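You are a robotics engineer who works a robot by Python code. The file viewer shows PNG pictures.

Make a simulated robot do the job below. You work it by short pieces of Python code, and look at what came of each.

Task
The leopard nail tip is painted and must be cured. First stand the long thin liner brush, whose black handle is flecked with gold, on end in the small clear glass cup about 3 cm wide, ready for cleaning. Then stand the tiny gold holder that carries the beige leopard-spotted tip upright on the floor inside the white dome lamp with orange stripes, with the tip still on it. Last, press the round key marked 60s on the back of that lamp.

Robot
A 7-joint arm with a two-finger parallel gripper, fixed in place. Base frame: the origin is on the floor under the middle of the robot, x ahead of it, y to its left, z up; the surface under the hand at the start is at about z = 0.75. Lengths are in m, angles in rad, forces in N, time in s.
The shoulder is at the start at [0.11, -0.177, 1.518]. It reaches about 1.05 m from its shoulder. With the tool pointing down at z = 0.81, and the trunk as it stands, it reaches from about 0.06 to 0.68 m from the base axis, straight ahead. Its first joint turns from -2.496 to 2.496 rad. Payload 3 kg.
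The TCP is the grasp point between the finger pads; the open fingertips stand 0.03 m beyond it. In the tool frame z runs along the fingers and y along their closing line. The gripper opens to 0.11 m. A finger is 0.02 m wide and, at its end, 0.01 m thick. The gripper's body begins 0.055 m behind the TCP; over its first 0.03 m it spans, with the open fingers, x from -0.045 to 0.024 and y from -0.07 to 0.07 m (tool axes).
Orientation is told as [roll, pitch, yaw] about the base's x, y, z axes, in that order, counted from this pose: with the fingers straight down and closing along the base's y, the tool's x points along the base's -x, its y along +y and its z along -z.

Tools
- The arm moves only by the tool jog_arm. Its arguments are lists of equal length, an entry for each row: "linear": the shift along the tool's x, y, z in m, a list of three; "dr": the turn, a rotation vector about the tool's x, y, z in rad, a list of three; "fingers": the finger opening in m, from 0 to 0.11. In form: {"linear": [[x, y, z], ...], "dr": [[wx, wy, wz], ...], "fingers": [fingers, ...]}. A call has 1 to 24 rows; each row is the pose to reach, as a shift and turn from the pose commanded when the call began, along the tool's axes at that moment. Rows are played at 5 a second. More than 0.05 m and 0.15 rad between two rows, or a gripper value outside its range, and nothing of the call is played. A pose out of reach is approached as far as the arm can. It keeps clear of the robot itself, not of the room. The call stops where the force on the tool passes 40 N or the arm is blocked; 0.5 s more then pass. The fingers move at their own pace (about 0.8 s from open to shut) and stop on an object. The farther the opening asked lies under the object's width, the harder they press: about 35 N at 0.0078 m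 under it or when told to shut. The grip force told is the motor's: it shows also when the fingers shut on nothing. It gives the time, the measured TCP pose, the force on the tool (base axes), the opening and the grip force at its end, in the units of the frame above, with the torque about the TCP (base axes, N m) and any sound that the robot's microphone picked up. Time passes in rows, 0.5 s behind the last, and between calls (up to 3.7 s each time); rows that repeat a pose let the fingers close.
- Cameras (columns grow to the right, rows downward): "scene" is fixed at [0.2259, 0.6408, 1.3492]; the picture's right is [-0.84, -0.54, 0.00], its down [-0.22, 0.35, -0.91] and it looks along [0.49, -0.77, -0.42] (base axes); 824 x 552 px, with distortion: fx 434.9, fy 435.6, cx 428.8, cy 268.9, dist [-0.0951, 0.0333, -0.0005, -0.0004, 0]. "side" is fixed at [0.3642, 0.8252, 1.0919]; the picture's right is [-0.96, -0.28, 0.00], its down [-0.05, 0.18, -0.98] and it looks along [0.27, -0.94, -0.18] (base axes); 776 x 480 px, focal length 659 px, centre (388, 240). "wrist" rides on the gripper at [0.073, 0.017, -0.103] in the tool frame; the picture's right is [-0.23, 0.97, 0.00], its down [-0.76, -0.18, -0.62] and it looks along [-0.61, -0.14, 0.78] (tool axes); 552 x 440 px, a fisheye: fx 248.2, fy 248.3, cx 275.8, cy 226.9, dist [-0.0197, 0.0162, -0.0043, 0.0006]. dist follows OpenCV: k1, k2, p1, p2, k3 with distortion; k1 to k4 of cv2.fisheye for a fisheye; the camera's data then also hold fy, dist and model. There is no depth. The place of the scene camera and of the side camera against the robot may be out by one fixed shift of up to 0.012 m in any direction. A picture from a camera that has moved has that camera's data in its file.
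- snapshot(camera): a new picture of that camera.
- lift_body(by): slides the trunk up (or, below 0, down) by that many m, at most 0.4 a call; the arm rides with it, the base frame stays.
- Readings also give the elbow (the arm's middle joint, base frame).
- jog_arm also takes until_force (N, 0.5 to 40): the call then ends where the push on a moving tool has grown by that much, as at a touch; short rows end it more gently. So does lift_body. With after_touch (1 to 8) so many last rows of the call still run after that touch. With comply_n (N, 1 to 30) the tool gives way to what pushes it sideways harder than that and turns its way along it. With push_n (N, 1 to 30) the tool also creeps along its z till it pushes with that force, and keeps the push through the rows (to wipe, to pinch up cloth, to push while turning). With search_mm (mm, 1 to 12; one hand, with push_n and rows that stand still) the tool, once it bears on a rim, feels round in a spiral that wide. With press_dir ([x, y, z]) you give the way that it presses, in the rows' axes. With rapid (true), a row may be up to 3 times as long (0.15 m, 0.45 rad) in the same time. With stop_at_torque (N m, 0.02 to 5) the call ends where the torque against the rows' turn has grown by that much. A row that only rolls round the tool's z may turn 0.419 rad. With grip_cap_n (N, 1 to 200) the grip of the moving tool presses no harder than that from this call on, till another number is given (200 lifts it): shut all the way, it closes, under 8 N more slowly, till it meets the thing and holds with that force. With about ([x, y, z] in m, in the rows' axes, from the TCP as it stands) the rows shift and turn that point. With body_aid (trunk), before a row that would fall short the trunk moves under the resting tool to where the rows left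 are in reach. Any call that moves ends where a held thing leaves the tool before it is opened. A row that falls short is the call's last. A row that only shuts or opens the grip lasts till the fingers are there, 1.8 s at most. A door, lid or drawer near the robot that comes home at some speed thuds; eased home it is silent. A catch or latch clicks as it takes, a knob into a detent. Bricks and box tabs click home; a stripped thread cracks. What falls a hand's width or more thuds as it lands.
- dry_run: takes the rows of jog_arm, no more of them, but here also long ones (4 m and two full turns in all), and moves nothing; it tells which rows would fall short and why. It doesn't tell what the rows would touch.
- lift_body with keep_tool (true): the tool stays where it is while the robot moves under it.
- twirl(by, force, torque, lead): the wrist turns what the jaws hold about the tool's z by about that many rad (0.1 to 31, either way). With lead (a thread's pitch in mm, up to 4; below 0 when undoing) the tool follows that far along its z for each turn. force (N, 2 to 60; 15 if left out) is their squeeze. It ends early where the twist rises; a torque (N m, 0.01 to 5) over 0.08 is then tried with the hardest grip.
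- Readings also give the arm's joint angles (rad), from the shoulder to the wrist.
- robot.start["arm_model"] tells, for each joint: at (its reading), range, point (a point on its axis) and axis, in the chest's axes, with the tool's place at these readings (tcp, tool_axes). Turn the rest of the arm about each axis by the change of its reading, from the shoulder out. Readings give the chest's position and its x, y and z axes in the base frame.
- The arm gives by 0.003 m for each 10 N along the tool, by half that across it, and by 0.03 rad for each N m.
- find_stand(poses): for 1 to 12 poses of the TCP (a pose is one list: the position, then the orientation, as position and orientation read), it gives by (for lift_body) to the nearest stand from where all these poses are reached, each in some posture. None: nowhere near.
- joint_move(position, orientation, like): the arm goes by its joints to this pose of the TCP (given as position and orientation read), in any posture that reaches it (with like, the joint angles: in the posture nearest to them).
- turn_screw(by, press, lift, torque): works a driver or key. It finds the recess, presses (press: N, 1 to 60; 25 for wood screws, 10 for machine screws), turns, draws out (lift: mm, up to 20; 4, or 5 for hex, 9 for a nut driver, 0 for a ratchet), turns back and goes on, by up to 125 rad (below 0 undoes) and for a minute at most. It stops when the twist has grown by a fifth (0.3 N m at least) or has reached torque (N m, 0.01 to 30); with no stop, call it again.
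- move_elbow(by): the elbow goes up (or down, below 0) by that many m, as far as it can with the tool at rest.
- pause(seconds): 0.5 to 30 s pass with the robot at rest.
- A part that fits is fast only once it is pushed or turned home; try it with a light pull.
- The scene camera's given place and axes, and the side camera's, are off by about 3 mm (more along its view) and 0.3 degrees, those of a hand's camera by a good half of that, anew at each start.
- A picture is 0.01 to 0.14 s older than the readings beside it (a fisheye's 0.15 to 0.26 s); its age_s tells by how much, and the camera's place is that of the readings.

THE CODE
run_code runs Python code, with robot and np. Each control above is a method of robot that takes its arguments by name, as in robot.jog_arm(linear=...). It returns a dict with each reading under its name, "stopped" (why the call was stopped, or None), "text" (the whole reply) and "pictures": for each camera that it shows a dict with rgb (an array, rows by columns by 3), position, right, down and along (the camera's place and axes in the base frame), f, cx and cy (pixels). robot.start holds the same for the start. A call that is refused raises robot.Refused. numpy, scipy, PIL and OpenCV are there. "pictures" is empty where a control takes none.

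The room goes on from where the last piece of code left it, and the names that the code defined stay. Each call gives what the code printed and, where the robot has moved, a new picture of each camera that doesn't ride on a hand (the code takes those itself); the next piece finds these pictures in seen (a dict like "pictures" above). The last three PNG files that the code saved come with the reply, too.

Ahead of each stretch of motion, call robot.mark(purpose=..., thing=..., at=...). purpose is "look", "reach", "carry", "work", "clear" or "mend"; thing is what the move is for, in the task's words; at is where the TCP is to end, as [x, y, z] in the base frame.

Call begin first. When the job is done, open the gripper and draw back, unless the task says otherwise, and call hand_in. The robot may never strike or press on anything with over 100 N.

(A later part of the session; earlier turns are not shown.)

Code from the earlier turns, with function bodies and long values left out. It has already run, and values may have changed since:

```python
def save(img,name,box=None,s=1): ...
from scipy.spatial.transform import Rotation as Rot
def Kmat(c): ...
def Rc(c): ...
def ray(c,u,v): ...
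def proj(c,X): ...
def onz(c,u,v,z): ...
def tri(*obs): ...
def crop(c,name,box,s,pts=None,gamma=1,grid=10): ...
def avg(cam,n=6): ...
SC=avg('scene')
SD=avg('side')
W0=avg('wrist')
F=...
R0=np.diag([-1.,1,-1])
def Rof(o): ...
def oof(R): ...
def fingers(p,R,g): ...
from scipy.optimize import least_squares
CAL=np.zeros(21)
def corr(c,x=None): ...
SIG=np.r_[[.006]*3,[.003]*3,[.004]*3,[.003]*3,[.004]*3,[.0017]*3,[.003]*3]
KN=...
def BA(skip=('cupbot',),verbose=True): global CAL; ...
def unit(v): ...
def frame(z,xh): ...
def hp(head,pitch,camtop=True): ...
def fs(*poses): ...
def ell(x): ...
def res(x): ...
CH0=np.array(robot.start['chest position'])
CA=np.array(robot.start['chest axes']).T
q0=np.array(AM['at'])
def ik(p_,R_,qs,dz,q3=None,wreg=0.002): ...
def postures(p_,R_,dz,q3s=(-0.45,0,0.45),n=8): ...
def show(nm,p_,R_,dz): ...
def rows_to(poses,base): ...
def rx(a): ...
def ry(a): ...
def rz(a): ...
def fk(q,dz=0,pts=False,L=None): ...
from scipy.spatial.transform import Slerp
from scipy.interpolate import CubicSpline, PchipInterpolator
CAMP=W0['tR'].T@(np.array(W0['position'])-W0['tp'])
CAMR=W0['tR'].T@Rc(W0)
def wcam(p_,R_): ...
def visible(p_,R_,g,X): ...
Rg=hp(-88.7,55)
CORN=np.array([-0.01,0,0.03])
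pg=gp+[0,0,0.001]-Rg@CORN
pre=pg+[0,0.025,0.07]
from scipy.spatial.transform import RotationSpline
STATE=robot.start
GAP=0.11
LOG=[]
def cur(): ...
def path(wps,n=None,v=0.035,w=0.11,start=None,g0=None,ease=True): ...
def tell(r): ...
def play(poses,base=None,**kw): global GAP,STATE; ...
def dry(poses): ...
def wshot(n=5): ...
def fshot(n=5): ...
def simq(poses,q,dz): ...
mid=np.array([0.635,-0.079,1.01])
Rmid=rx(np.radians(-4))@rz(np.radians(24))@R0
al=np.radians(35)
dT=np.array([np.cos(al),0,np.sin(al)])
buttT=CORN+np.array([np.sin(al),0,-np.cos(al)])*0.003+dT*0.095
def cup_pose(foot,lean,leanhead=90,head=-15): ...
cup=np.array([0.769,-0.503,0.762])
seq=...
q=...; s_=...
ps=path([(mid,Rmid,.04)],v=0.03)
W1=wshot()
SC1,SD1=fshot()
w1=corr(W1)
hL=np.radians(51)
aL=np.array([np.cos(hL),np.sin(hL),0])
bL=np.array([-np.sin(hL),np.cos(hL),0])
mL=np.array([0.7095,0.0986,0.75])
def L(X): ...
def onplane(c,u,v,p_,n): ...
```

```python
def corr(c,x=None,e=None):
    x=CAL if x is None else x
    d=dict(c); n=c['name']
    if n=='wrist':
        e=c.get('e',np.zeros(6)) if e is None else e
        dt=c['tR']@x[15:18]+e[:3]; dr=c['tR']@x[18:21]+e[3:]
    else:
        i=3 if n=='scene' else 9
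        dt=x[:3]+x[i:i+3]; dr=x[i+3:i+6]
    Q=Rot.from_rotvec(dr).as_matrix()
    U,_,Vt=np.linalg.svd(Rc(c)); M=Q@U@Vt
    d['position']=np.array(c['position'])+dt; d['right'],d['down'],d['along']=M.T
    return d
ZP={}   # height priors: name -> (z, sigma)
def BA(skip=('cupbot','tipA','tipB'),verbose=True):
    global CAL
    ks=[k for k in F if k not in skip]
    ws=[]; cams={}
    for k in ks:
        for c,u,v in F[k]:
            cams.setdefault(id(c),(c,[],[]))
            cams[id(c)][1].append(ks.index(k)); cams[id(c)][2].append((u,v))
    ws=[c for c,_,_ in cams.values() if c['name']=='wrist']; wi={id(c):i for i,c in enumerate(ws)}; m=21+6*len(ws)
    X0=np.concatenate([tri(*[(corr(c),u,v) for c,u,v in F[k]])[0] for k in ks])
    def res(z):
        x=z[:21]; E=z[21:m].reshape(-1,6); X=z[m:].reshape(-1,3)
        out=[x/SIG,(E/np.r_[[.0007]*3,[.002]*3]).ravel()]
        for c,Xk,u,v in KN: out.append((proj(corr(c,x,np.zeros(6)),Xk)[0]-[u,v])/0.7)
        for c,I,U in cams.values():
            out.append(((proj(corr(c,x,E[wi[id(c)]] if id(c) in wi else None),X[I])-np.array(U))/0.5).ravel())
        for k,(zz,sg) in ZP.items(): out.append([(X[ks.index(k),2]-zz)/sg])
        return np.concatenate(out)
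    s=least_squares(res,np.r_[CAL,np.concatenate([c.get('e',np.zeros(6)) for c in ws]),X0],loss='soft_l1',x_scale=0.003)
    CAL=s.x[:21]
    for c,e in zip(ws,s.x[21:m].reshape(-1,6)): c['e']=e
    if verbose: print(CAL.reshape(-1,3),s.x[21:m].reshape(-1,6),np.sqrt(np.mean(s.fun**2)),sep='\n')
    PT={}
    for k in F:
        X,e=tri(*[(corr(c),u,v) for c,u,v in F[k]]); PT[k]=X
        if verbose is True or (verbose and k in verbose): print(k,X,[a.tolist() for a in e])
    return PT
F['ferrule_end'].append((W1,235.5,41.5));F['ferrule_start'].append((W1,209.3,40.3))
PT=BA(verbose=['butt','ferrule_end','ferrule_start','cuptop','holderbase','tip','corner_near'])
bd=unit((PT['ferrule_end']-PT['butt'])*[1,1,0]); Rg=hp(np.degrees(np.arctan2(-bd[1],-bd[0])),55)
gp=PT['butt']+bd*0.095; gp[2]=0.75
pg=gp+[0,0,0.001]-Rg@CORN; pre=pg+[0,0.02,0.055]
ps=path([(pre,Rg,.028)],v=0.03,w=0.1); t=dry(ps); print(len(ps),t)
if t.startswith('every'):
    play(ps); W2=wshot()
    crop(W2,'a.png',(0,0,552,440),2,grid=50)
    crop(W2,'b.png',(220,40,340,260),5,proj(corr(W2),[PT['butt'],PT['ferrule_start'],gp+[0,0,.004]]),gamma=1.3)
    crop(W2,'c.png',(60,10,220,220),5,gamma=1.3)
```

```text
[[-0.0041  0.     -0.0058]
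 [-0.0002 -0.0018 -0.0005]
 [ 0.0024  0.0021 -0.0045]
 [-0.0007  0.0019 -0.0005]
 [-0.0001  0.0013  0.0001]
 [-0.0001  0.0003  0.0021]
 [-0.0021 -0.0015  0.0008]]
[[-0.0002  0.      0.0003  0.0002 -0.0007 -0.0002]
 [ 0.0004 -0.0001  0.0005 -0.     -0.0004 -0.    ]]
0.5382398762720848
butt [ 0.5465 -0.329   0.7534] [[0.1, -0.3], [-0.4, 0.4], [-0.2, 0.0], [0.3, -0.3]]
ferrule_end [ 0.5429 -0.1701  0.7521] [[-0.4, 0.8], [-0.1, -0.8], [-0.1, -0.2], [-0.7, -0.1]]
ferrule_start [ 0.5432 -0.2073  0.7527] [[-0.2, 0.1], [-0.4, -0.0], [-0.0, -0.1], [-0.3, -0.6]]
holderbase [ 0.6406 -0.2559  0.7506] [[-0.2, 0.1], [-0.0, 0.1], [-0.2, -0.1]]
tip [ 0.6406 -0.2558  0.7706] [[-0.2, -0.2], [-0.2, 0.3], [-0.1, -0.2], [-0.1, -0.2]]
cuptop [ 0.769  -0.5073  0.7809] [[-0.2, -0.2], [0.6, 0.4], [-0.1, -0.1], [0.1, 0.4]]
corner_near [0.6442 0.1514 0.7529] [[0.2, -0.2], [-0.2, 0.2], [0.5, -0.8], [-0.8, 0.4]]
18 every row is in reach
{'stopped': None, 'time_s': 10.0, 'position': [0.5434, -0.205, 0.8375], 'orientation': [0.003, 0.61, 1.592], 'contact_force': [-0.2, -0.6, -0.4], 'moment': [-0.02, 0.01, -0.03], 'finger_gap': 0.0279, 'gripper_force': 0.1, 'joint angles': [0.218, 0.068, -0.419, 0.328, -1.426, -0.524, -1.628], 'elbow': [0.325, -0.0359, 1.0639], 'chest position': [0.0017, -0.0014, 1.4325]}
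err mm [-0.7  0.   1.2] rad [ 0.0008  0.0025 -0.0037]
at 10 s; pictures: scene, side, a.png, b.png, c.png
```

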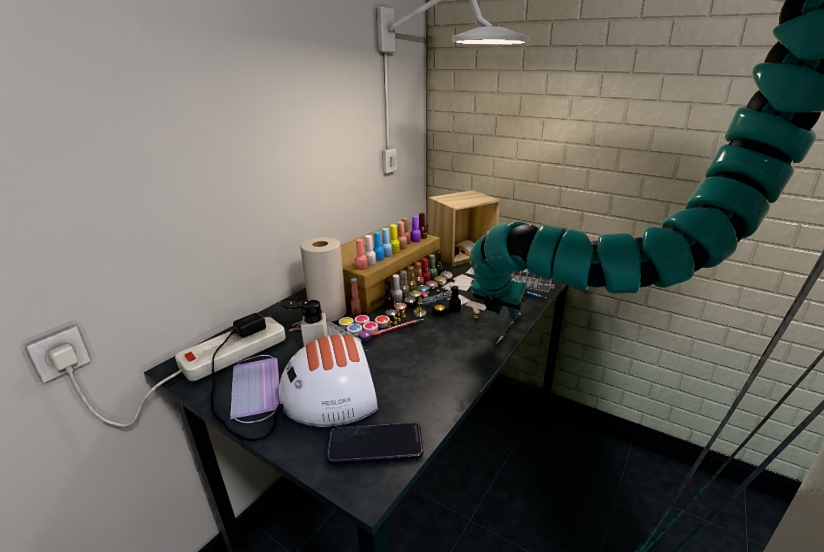

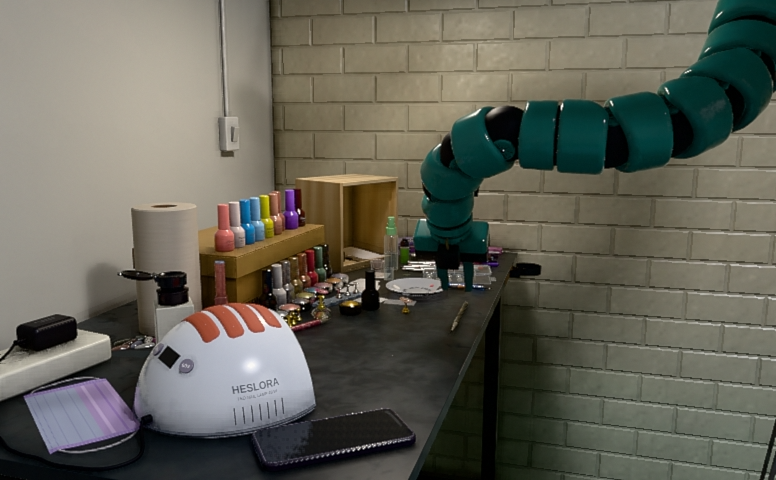

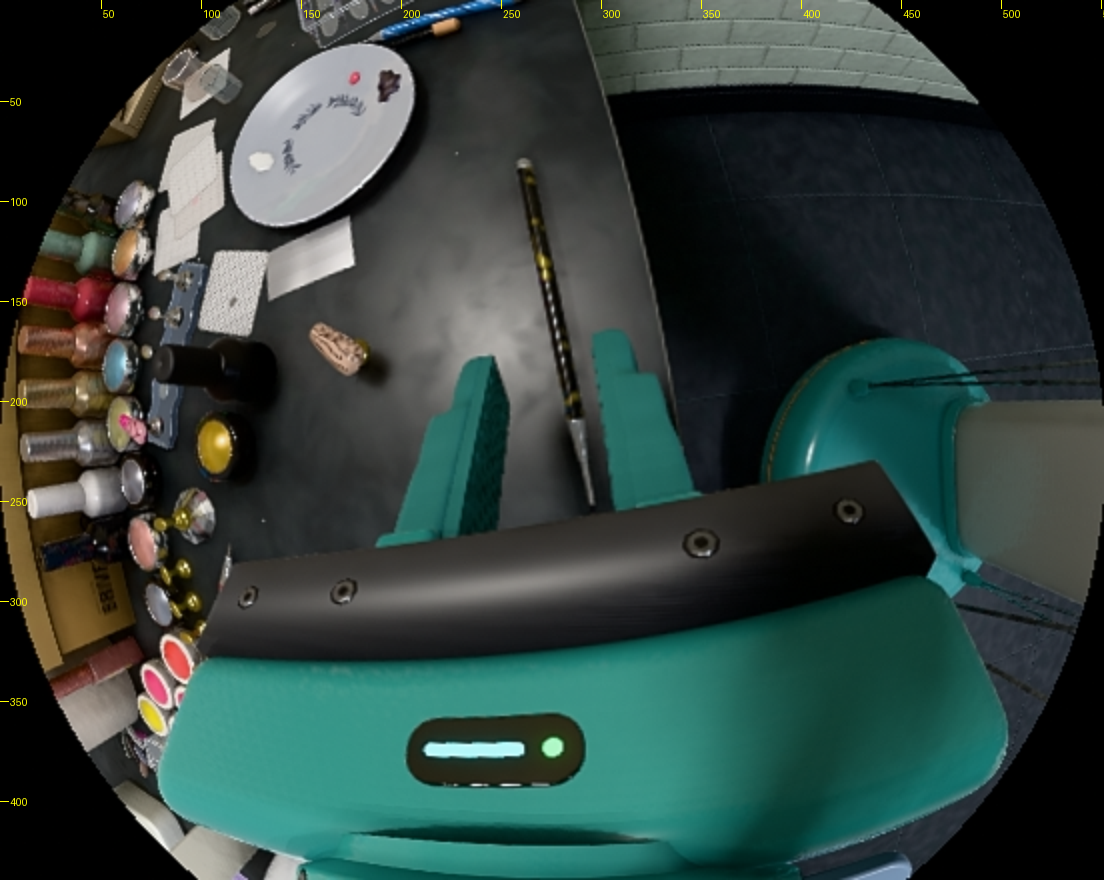

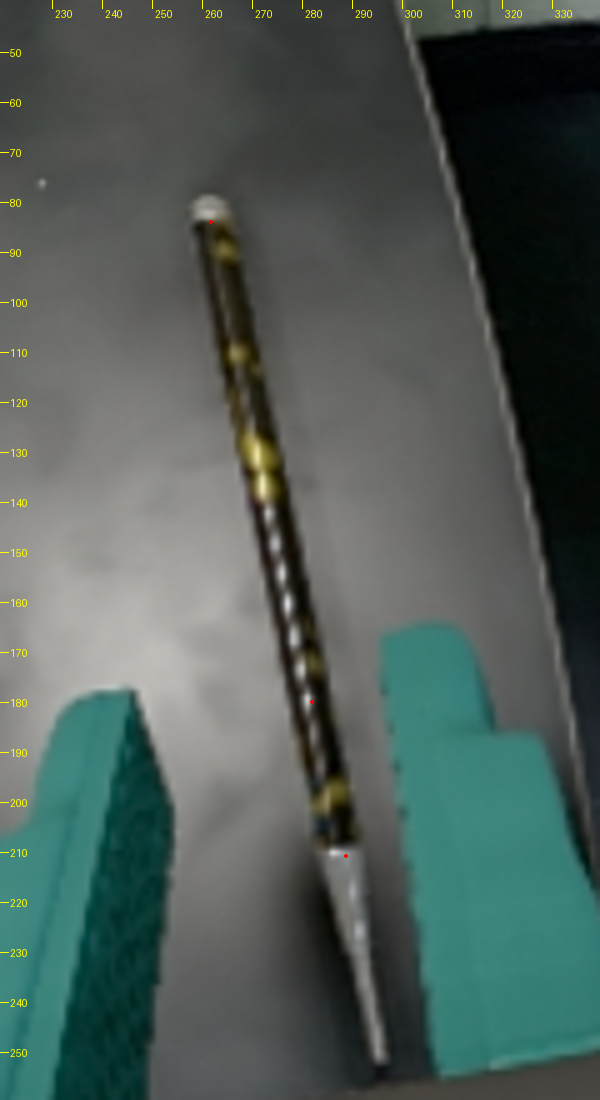

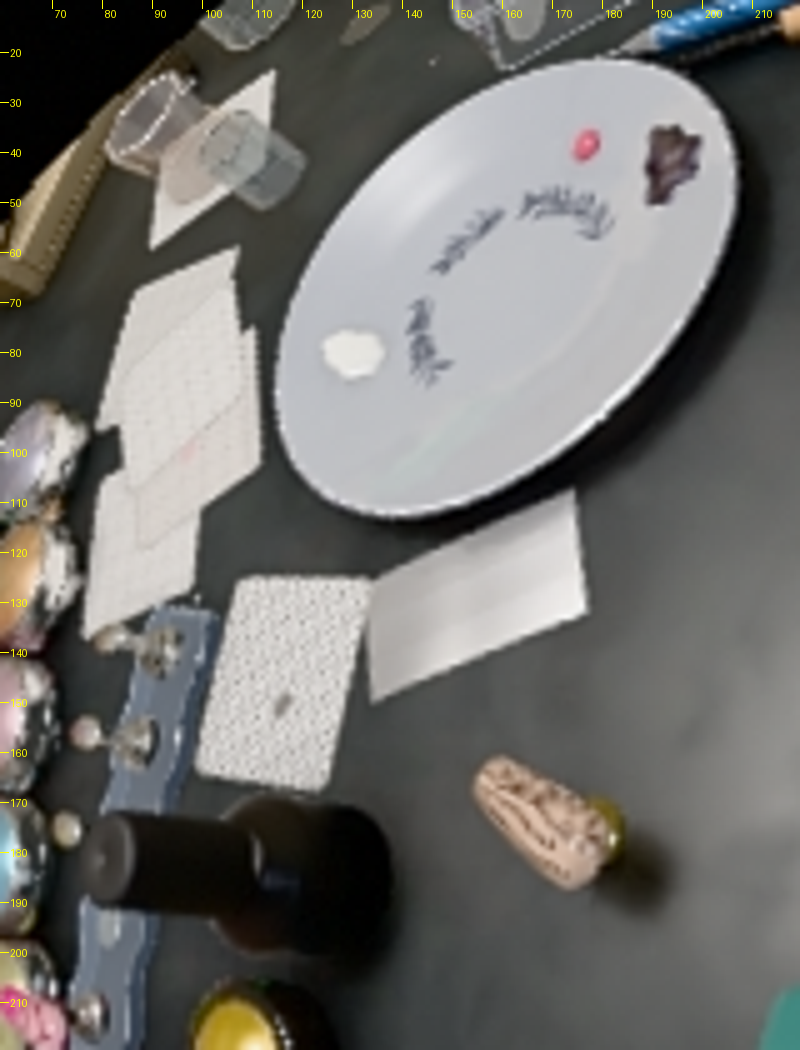

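```python
def blob(c,u,v,r=3,sign=1):
    g=np.asarray(c['rgb']).mean(2)*sign; u0,v0=int(round(u)),int(round(v))
    w=g[v0-r:v0+r+1,u0-r:u0+r+1]; j,i=np.unravel_index(w.argmax(),w.shape); u0+=i-r;v0+=j-r
    w=g[v0-2:v0+3,u0-2:u0+3]; bg=np.median(g[v0-4:v0+5,u0-4:u0+5]); w=(w-bg-0.25*(w.max()-bg)).clip(0)
    yy,xx=np.mgrid[-2:3,-2:3]; return (c,u0+(w*xx).sum()/w.sum(),v0+(w*yy).sum()/w.sum())
F['speck1']=[blob(W2,228,76.3),blob(W0,79,94)]
F['speck2']=[blob(W2,131.5,259.5),blob(W1,212.5,151),blob(W0,152,118)]
F['butt'].append((W2,261.4,81.3));F['ferrule_start'].append((W2,287.3,209));F['ferrule_end'].append((W2,295.6,252.5))
F['reddot'].append((W2,176.8,38.3));F['blackbottletop'].append((W2,81.3,181.3));F['cuptop'].append((W2,89.3,33))
F['foil1']=[(W2,174.6,107.3),(W1,134.2,97.3),(W0,92.3,112.3)]
F['foil2']=[(W2,177.5,132),(W1,149.2,96.8),(W0,100,106.4),(SC,484.3,310.2),(SD,413.3,305.3)]
F['wipeA']=[(W2,114.6,23.3),(W1,64,148.3)]
F['wipeB']=[(W2,89.3,59.7),(W1,82.8,169),(W0,81.7,182.3)]
F['goldband']=[(W2,271.5,133.7),(W1,166.3,41),(W0,93.3,67.3)]
PT=BA(verbose=['butt','ferrule_end','ferrule_start','cuptop','holderbase','tip','speck1','speck2','foil1','foil2','wipeA','wipeB','reddot','blackbottletop','goldband'])
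w2=corr(W2)
print(onz(w2,261.2,78.3,0.753),onz(w2,287.3,209,0.753),onz(w2,282.8,209.5,0.753),onz(w2,291.8,208.5,0.753))
```

```text
[[-0.0035 -0.0006 -0.0061]
 [ 0.0003 -0.0016 -0.0008]
 [ 0.0008  0.0028 -0.0045]
 [-0.0011  0.0014 -0.0003]
 [-0.0008  0.0023  0.0006]
 [-0.0004  0.0004  0.0022]
 [-0.0001 -0.0005 -0.0003]]
[[-0.0003 -0.0002  0.0003 -0.0001 -0.0016 -0.0005]
 [ 0.0004 -0.0005  0.0011 -0.0005 -0.0004 -0.001 ]
 [-0.0002  0.0007 -0.0006 -0.0001  0.0005  0.0027]]
0.5724388295697203
butt [ 0.5469 -0.3305  0.7539] [[0.1, -0.3], [-0.4, 0.4], [-0.2, -0.1], [0.3, -0.3], [-0.3, -0.0]]
ferrule_end [ 0.5431 -0.1711  0.7528] [[-0.4, 0.8], [-0.1, -0.9], [-0.0, -0.4], [-0.6, -0.1], [-0.3, -0.4]]
ferrule_start [ 0.5437 -0.2084  0.7533] [[-0.3, 0.1], [-0.4, -0.1], [0.0, -0.2], [-0.2, -0.4], [0.2, -0.3]]
holderbase [ 0.6411 -0.2574  0.7509] [[-0.2, 0.1], [-0.1, 0.0], [-0.2, -0.1]]
tip [ 0.641  -0.2572  0.7709] [[-0.2, -0.2], [-0.2, 0.3], [-0.1, -0.3], [-0.2, -0.1]]
blackbottletop [ 0.7082 -0.2634  0.8171] [[0.2, 0.2], [0.2, -0.0], [-0.2, 0.5], [0.2, 0.1], [0.0, 0.6]]
cuptop [ 0.7701 -0.5104  0.7803] [[-0.2, -0.0], [0.6, 0.7], [-0.0, -0.1], [0.2, 0.2], [-0.9, -0.5]]
reddot [ 0.6313 -0.4231  0.7565] [[0.1, 0.1], [-0.1, -0.1], [-0.1, 0.1], [-0.1, 0.1], [0.1, 0.5]]
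speck1 [ 0.5793 -0.3512  0.7471] [[-0.2, -0.2], [0.1, -0.1]]
speck2 [ 0.7211 -0.1832  0.747 ] [[1.0, 0.5], [0.6, -0.2], [-0.6, 0.8]]
foil1 [ 0.6399 -0.3332  0.7479] [[0.3, 0.2], [-0.1, 0.2], [-0.1, -0.0]]
foil2 [ 0.6378 -0.3035  0.748 ] [[0.7, 0.2], [-0.4, -0.1], [0.0, -0.0], [-0.4, -0.1], [0.1, -0.0]]
wipeA [ 0.7467 -0.5368  0.75  ] [[0.0, -0.2], [0.2, 0.0]]
wipeB [ 0.7916 -0.4849  0.7502] [[-0.2, 0.2], [-0.0, -0.3], [-0.0, 0.2]]
goldband [ 0.5462 -0.2744  0.7565] [[-0.4, 0.0], [-0.2, -0.1], [0.1, -0.1]]
[ 0.5463 -0.3344  0.753 ] [ 0.5439 -0.2082  0.753 ] [ 0.5477 -0.2084  0.753 ] [ 0.5401 -0.208   0.753 ]
at 10 s; pictures: none, as the robot has not moved
```

```python
butt=np.array([0.5465,-0.3344,0.753]); bd=unit([0.5438-0.5465,-0.2083+0.3344,0])
Rg=hp(np.degrees(np.arctan2(-bd[1],-bd[0])),55)
gp=butt+bd*0.098; gp[2]=0.75
pg=gp-Rg@CORN
ps=path([(pg+[0,0,0.006],Rg,.024)],v=0.014)
play(ps)
c_=cur(); print('corner',c_[0]+c_[1]@CORN)
ps=[(pg+[0,0,0.006-0.001*i],Rg,.024) for i in range(1,12)]
r=play(ps,until_force=2.0)
c_=cur(); print('corner',c_[0]+c_[1]@CORN); print(r['text'])
W3=wshot(); crop(W3,'a.png',(0,0,552,440),2,grid=50)
```

```text
{'stopped': None, 'time_s': 11.9, 'position': [0.5428, -0.2275, 0.7845], 'orientation': [-0.003, 0.613, 1.594], 'contact_force': [0.8, -0.3, -1.2], 'moment': [-0.01, 0.01, -0.02], 'finger_gap': 0.0279, 'gripper_force': 0.0, 'joint angles': [0.298, 0.072, -0.367, 0.284, -1.333, -0.485, -1.534], 'elbow': [0.3329, -0.0642, 1.036], 'chest position': [0.0017, -0.0015, 1.4325]}
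err mm [-1.4 -0.1 -1.8] rad [-0.0021 -0.0025  0.0035]
corner [ 0.5431 -0.2366  0.7542]
{'stopped': "stopped in row 10: the force on the tool changed by as much as was asked; the commanded pose now lies on the row's line, as far along as the tool got", 'time_s': 14.4, 'position': [0.5467, -0.2272, 0.7796], 'orientation': [-0.004, 0.611, 1.595], 'contact_force': [-0.1, 1.2, 0.1], 'moment': [-0.02, -0.01, 0.0], 'finger_gap': 0.0245, 'gripper_force': 0.1, 'joint angles': [0.304, 0.077, -0.361, 0.276, -1.323, -0.483, -1.515], 'elbow': [0.3314, -0.0695, 1.0387], 'chest position': [0.0017, -0.0015, 1.4324]}
err mm [2.5 0.2 4.3] rad [-0.0001 -0.0033  0.0051]
corner [ 0.547  -0.2362  0.7493]
time_s: 14.4
position: [0.5467, -0.2272, 0.7796]
orientation: [-0.004, 0.611, 1.595]
contact_force: [-0.1, 1.2, 0.1]
moment: [-0.02, -0.01, 0.0]
finger_gap: 0.0245
gripper_force: 0.1
joint angles: [0.304, 0.077, -0.361, 0.276, -1.323, -0.483, -1.515]
elbow: [0.3314, -0.0695, 1.0387]
joints allow a turn about the tool's z of: [4.363, -1.396]
trunk travel left (down, up): [-0.824, 0.066]
chest position: [0.0017, -0.0015, 1.4324]
chest axes: [[1.0, 0.0, -0.0013], [0.0, 1.0, 0.0011], [0.0013, -0.0011, 1.0]]
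stopped in row 10: the force on the tool changed by as much as was asked; the commanded pose now lies on the row's line, as far along as the tool got
at 14 s; pictures: scene, side, a.png
```

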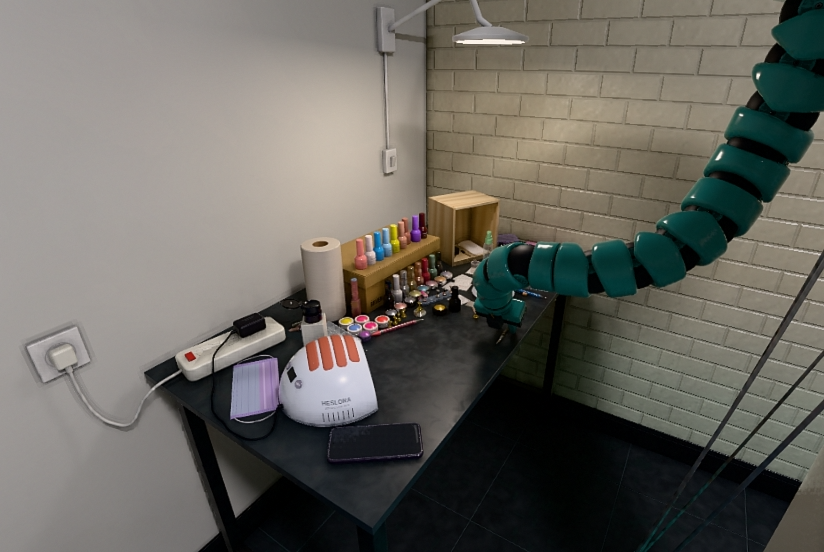

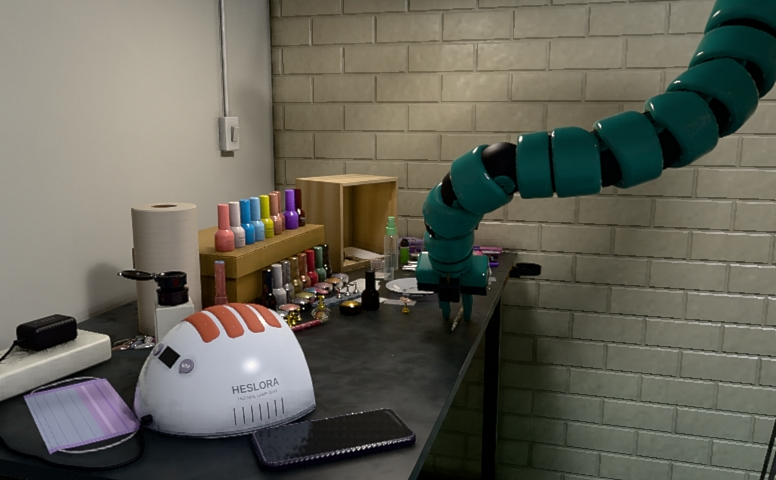

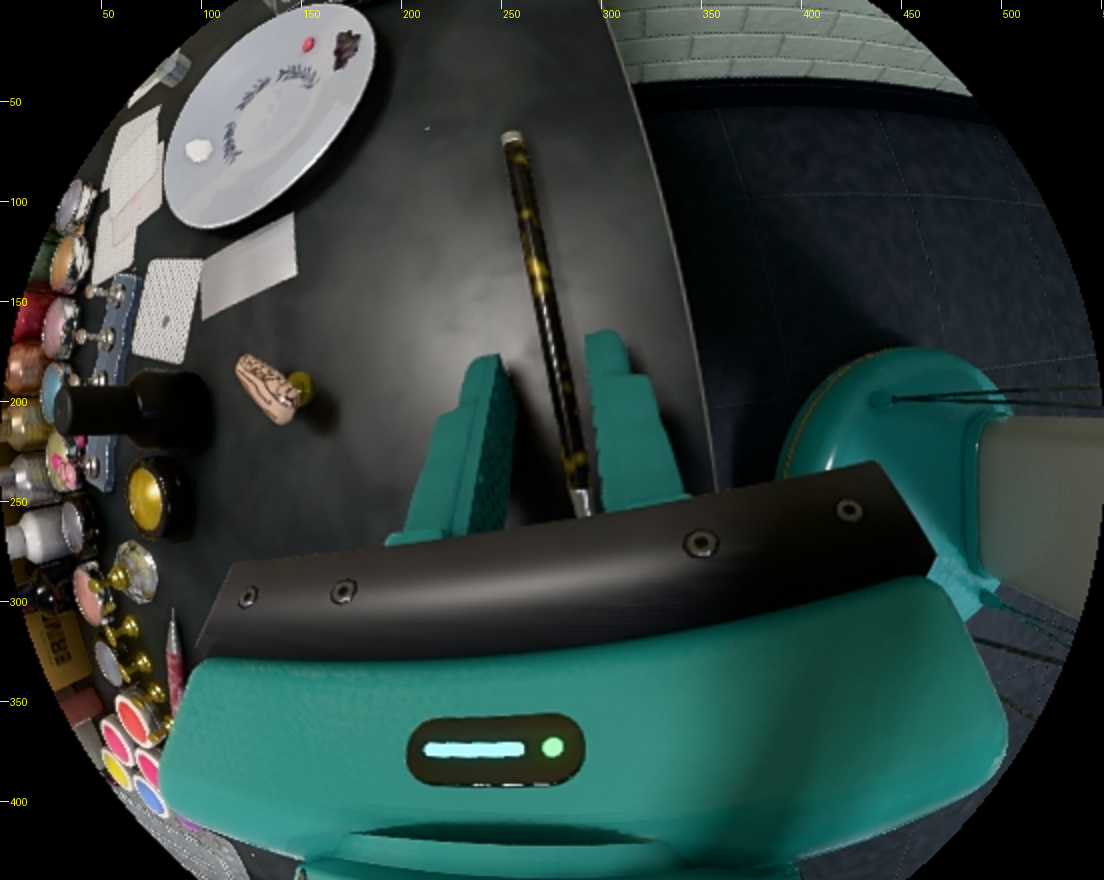

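```python
def fkr(r):
    a,b=fk(np.array(r['joint angles']),0); A=np.array(r['chest axes']).T; U,_,Vt=np.linalg.svd(A); A=U@Vt
    return np.array(r['chest position'])+A@CA.T@(a-CH0), A@CA.T@b
for r in [robot.start]+LOG:
    a,b=fkr(r); print(a,np.round((np.array(r['position'])-a)*1000,1),np.round(Rot.from_matrix(Rof(r['orientation'])@b.T).as_rotvec(),4))
crop(W3,'a.png',(230,50,330,270),5,gamma=1.4)
crop(W3,'b.png',(105,165,175,225),14,gamma=1.3,grid=5)
c=wcam(*cur())
for uv in [(255,65),(289.7,244.3)]:
    X=onz(c,*uv,0.7532); print(X, cur()[1].T@(X-cur()[0]))
```

```text
[0.7555 0.0797 1.143 ] [ 1.9  0.1 -1.9] [-0.0016  0.0036  0.0011]
[ 0.6306 -0.0779  1.0127] [ 3.3 -1.8 -1.4] [-0.0006 -0.0017 -0.0029]
[ 0.5388 -0.2031  0.8367] [ 4.6 -1.9  0.8] [-0.0001 -0.0044 -0.0002]
[ 0.5407 -0.2246  0.7857] [ 2.1 -2.9 -1.2] [-0.0039  0.0007 -0.0015]
[ 0.5441 -0.2263  0.7822] [ 2.6 -0.9 -2.6] [0.0005 0.0024 0.0013]
[ 0.547  -0.3328  0.7532] [0.0713 0.0026 0.0822]
[ 0.5441 -0.2074  0.7532] [-0.0314  0.0022  0.0102]
at 14 s; pictures: a.png, b.png
```

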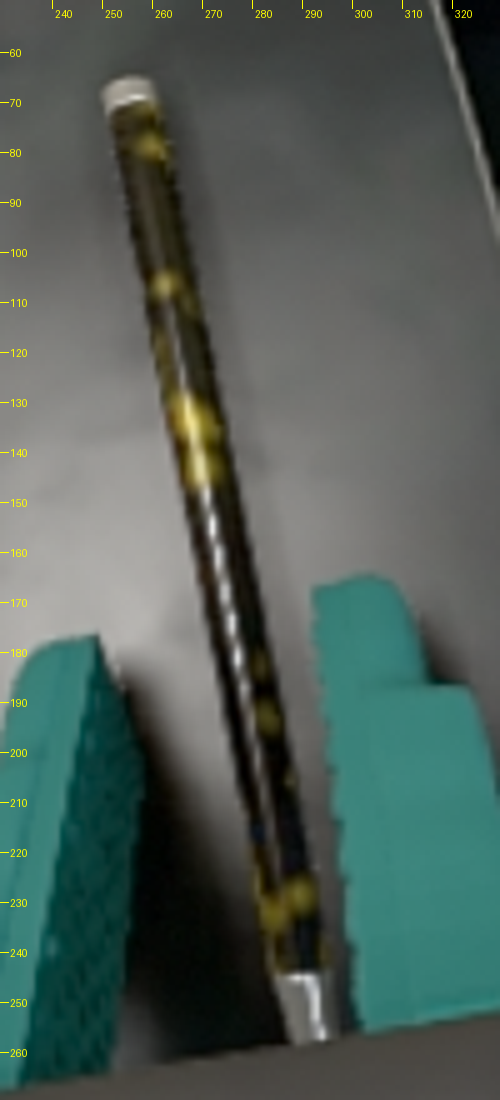

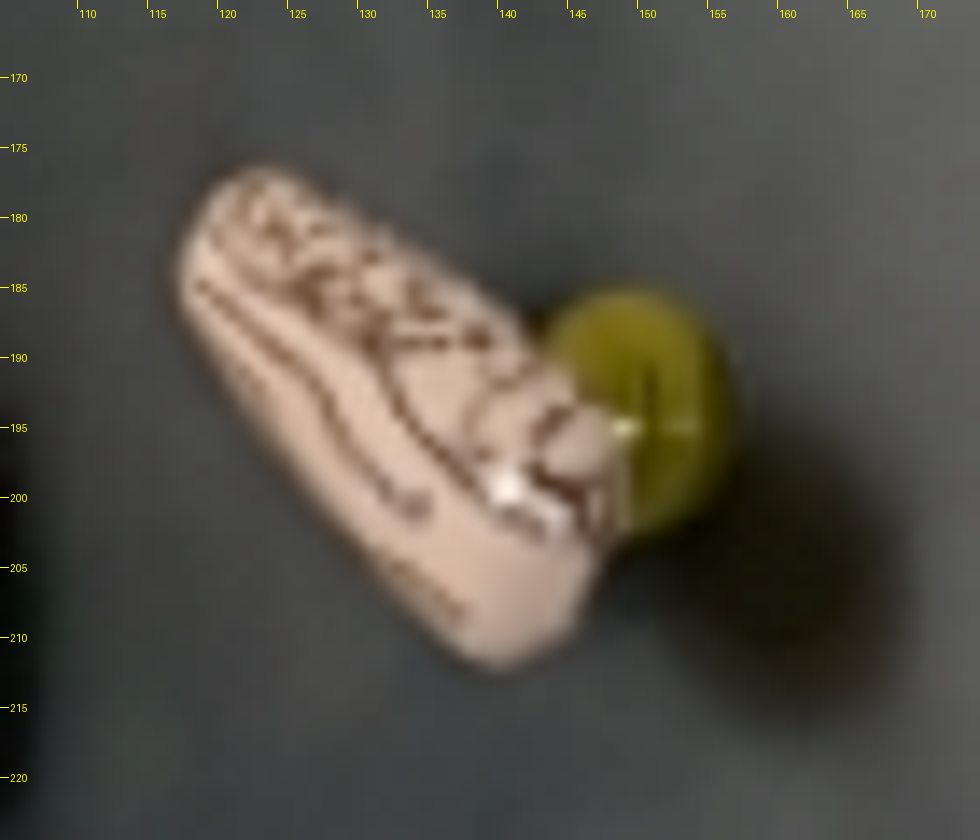

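```python
c_=cur(); d=c_[1]@np.array([0,0.002,0])+[0,0,0.0005]
ps=[(c_[0]+d,c_[1],0.016),(c_[0]+d,c_[1],0.0),(c_[0]+d,c_[1],0.0)]
r=play(ps,grip_cap_n=15)
W4=wshot(); crop(W4,'a.png',(200,40,350,270),4,gamma=1.4)
```

```text
{'stopped': None, 'time_s': 15.8, 'position': [0.5428, -0.2276, 0.78], 'orientation': [0.001, 0.607, 1.593], 'contact_force': [0.1, 0.2, -0.1], 'moment': [0.01, 0.01, 0.03], 'finger_gap': 0.0063, 'gripper_force': 16.3, 'joint angles': [0.304, 0.075, -0.363, 0.279, -1.321, -0.485, -1.522], 'elbow': [0.3328, -0.0642, 1.0375], 'chest position': [0.0017, -0.0015, 1.4325]}
err mm [-1.9 -0.3 -0.1] rad [ 0.0039  0.0042 -0.0049]
at 16 s; pictures: scene, side, a.png
```

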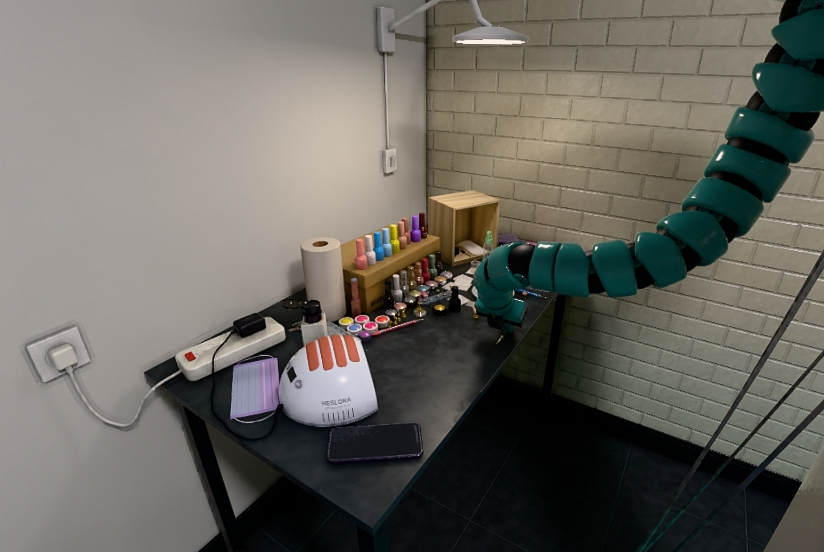

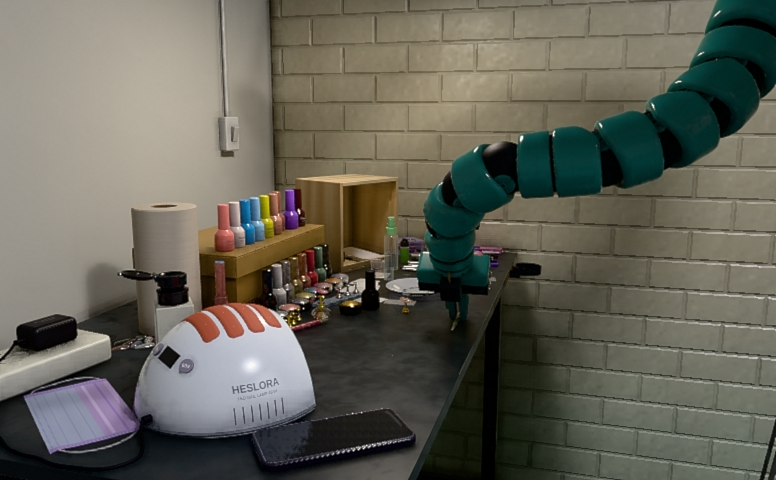

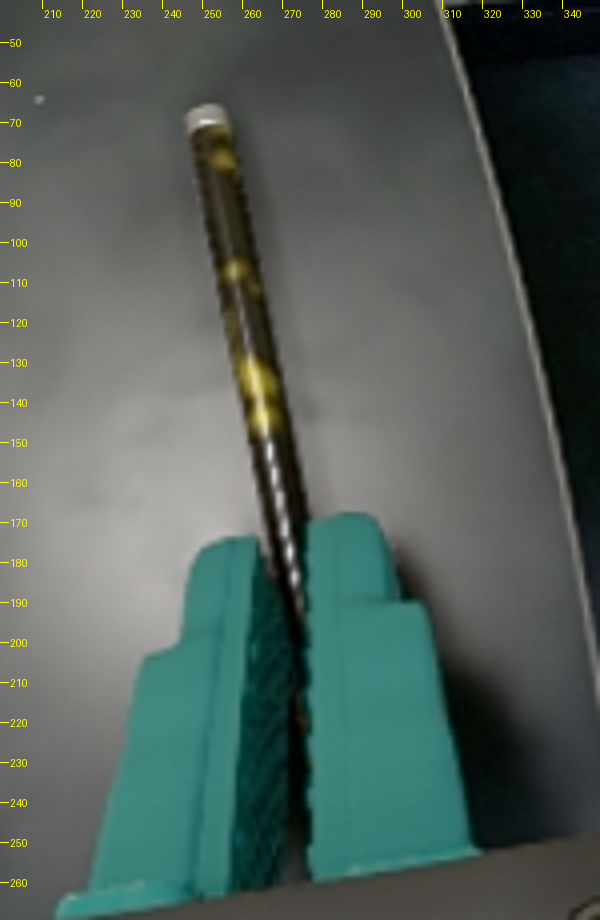

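```python
EST=[cur()[0]+[0.0012,0.0002,0],Rot.from_rotvec([-0.002,-0.002,0.0025]).as_matrix()@cur()[1]]
def meas(): return np.array(STATE['position']),Rof(STATE['orientation'])
def cur(): return EST[0].copy(),EST[1].copy()
def play(poses,gain=0.35,**kw):
    global STATE,GAP
    r=robot.jog_arm(**rows_to(poses,cur()),**kw); STATE=r; GAP=poses[-1][2]; LOG.append(r); tell(r)
    m=meas(); dp=m[0]-poses[-1][0]; dr=Rot.from_matrix(m[1]@poses[-1][1].T).as_rotvec()
    print('err mm',np.round(dp*1000,1),'rad',np.round(dr,4))
    if r['stopped']:
        P=np.array([EST[0]]+[a for a,b,g in poses]); best=None
        Rs=[EST[1]]+[b for a,b,g in poses]
        for i in range(len(P)-1):
            for s_ in np.linspace(0,1,11):
                x=P[i]+(P[i+1]-P[i])*s_; e=np.linalg.norm(x-m[0])
                if best is None or e<best[0]: best=(e,x,Rs[i+1])
        EST[:]=[best[1]+gain*(m[0]-best[1]),best[2]]
    else:
        EST[:]=[poses[-1][0]+gain*dp,Rot.from_rotvec(gain*dr).as_matrix()@poses[-1][1]]
    return r
W4['tp'],W4['tR']
c=wcam(*cur()); Xb=onz(c,251,66.3,0.7532); buttT=cur()[1].T@(Xb-cur()[0]); dT=cur()[1].T@(-bd); print(buttT,dT)
cup=np.array([0.770,-0.509,0.762])
ph_,Rh_=cup_pose(cup+[-0.004,0.002,0.05],8)
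p1=cur()[0]+[0.008,-0.01,0.05]; sl=Slerp([0,1],Rot.from_matrix([cur()[1],Rh_]))
R1=sl(0.06).as_matrix(); R2=sl(0.55).as_matrix()
p2=np.array([0.665,-0.425,0.835])-R2@buttT
ps=path([(p1,R1,0),(p2,R2,0),(ph_,Rh_,0)],v=0.03,w=0.105); t=dry(ps); print(len(ps),t)
for a,b,g in ps[::2]+ps[-1:]: print('tcp',a,'butt',a+b@buttT,'cam',a+b@CAMP,'top',a+b@(buttT-0.175*dT))
q=np.array(STATE['joint angles'])
for q_,e in simq(ps,q,0)[::3]: print(np.round(q_,2),round(e,4))
```

```text
[ 0.0711 -0.0003  0.0823] [0.8202 0.0027 0.5721]
24 every row is in reach
tcp [ 0.5444 -0.2279  0.783 ] butt [ 0.5469 -0.3332  0.7559] cam [ 0.5267 -0.2275  0.9087] top [ 0.544  -0.1582  0.7565]
tcp [ 0.5477 -0.2323  0.8069] butt [ 0.5476 -0.3368  0.7769] cam [ 0.5249 -0.2346  0.9317] top [ 0.5508 -0.1619  0.7823]
tcp [ 0.5574 -0.243   0.8484] butt [ 0.5524 -0.3454  0.8122] cam [ 0.5238 -0.2503  0.9706] top [ 0.5677 -0.1718  0.8286]
tcp [ 0.581  -0.2646  0.8887] butt [ 0.5692 -0.3618  0.8415] cam [ 0.529  -0.2782  1.0037] top [ 0.6025 -0.194   0.8781]
tcp [ 0.6131 -0.2931  0.9111] butt [ 0.5965 -0.382   0.8507] cam [ 0.5405 -0.31    1.0138] top [ 0.6458 -0.2261  0.9131]
tcp [ 0.6476 -0.3253  0.9197] butt [ 0.6297 -0.4032  0.846 ] cam [ 0.5554 -0.3406  1.0057] top [ 0.6887 -0.2653  0.9361]
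tcp [ 0.6787 -0.3588  0.921 ] butt [ 0.6638 -0.4242  0.8354] cam [ 0.5709 -0.3675  0.9874] top [ 0.7244 -0.3086  0.9519]
tcp [ 0.7022 -0.3915  0.9203] butt [ 0.6937 -0.4445  0.8257] cam [ 0.5841 -0.3896  0.9668] top [ 0.7481 -0.3528  0.9644]
tcp [ 0.7187 -0.4233  0.919 ] butt [ 0.7196 -0.4645  0.8184] cam [ 0.5957 -0.4078  0.9464] top [ 0.7612 -0.3967  0.9742]
tcp [ 0.7303 -0.4531  0.9174] butt [ 0.7421 -0.4843  0.8139] cam [ 0.6075 -0.4225  0.928 ] top [ 0.7663 -0.4385  0.981 ]
tcp [ 0.7369 -0.4737  0.9161] butt [ 0.7573 -0.4986  0.8123] cam [ 0.6171 -0.4317  0.9162] top [ 0.7667 -0.4672  0.9842]
tcp [ 0.74   -0.4839  0.9155] butt [ 0.765  -0.5061  0.812 ] cam [ 0.6225 -0.4361  0.9107] top [ 0.7663 -0.4814  0.9853]
tcp [ 0.7404 -0.4852  0.9154] butt [ 0.766 -0.507  0.812] cam [ 0.6232 -0.4366  0.91  ] top [ 0.7662 -0.4832  0.9854]
[ 0.31  0.08 -0.36  0.28 -1.32 -0.48 -1.52] 0.0
[ 0.31  0.06 -0.41  0.34 -1.35 -0.49 -1.62] 0.0
[ 0.37  0.07 -0.48  0.39 -1.31 -0.49 -1.67] 0.0
[ 0.54  0.08 -0.5   0.4  -1.12 -0.47 -1.54] 0.0
[ 0.75  0.1  -0.48  0.36 -0.85 -0.42 -1.32] 0.0
[ 0.92  0.11 -0.45  0.32 -0.59 -0.35 -1.1 ] 0.0
[ 1.04  0.12 -0.42  0.27 -0.36 -0.27 -0.9 ] 0.0
[ 1.08  0.14 -0.39  0.24 -0.22 -0.2  -0.77] 0.0
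at 16 s; pictures: scene, side
```

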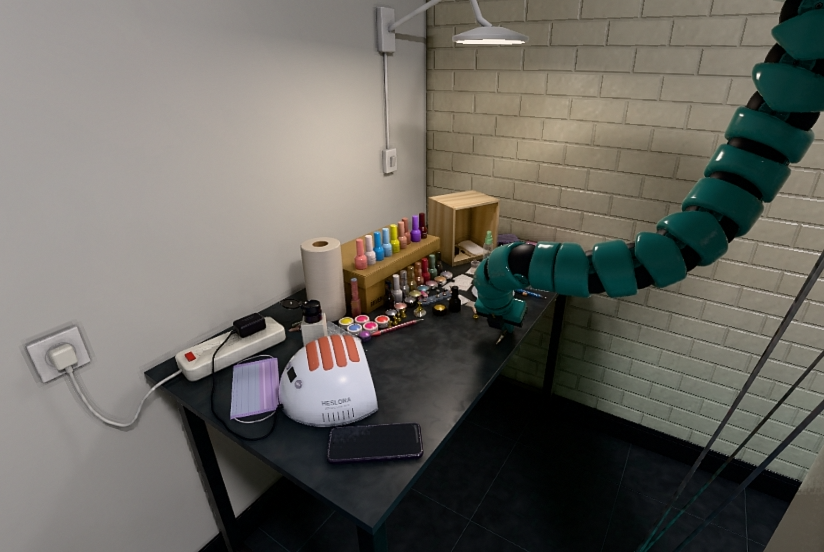

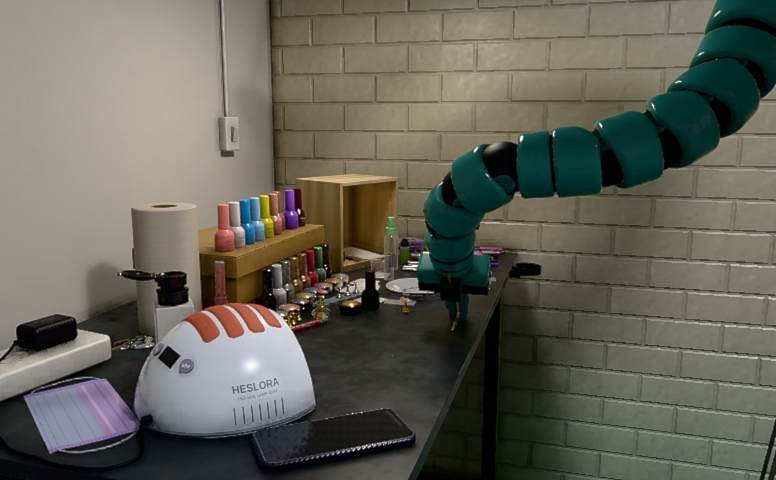

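```python
def wshot(n=6):
    c=avg('wrist',n); c['name']='wrist'; p_,R_=cur(); c['tp'],c['tR']=p_,R_
    c['position']=p_+R_@CAMP; c['right'],c['down'],c['along']=(R_@CAMR).T; return c
ph_,Rh_=cup_pose(cup+[-0.004,0.002,0.044],8)
ps=path([(p1,R1,0),(p2,R2,0),(ph_,Rh_,0)],v=0.03,w=0.105)
robot.mark(purpose='carry',thing='liner brush to the small glass cup',at=cup_pose(cup,30)[0].tolist())
play(ps)
W5=wshot(); SC5,SD5=fshot()
crop(W5,'a.png',(0,0,552,440),2,grid=50)
crop(W5,'b.png',(205,0,305,110),10,gamma=1.2,grid=5)
crop(SD5,'c.png',(350,160,420,290),8,gamma=1.3)
```

```text
{'stopped': None, 'time_s': 20.9, 'position': [0.7404, -0.4852, 0.9101], 'orientation': [-0.253, -0.975, -0.055], 'contact_force': [1.4, -0.1, -0.3], 'moment': [0.03, -0.04, -0.01], 'finger_gap': 0.0063, 'gripper_force': 16.7, 'joint angles': [1.388, 0.108, -0.525, 0.175, -0.45, -0.166, -0.808], 'elbow': [0.381, -0.2928, 1.0846], 'chest position': [0.0027, -0.0025, 1.4215]}
err mm [ 0.  -0.   0.7] rad [-0.0042  0.0077 -0.0024]
at 21 s; pictures: scene, side, a.png, b.png, c.png
```

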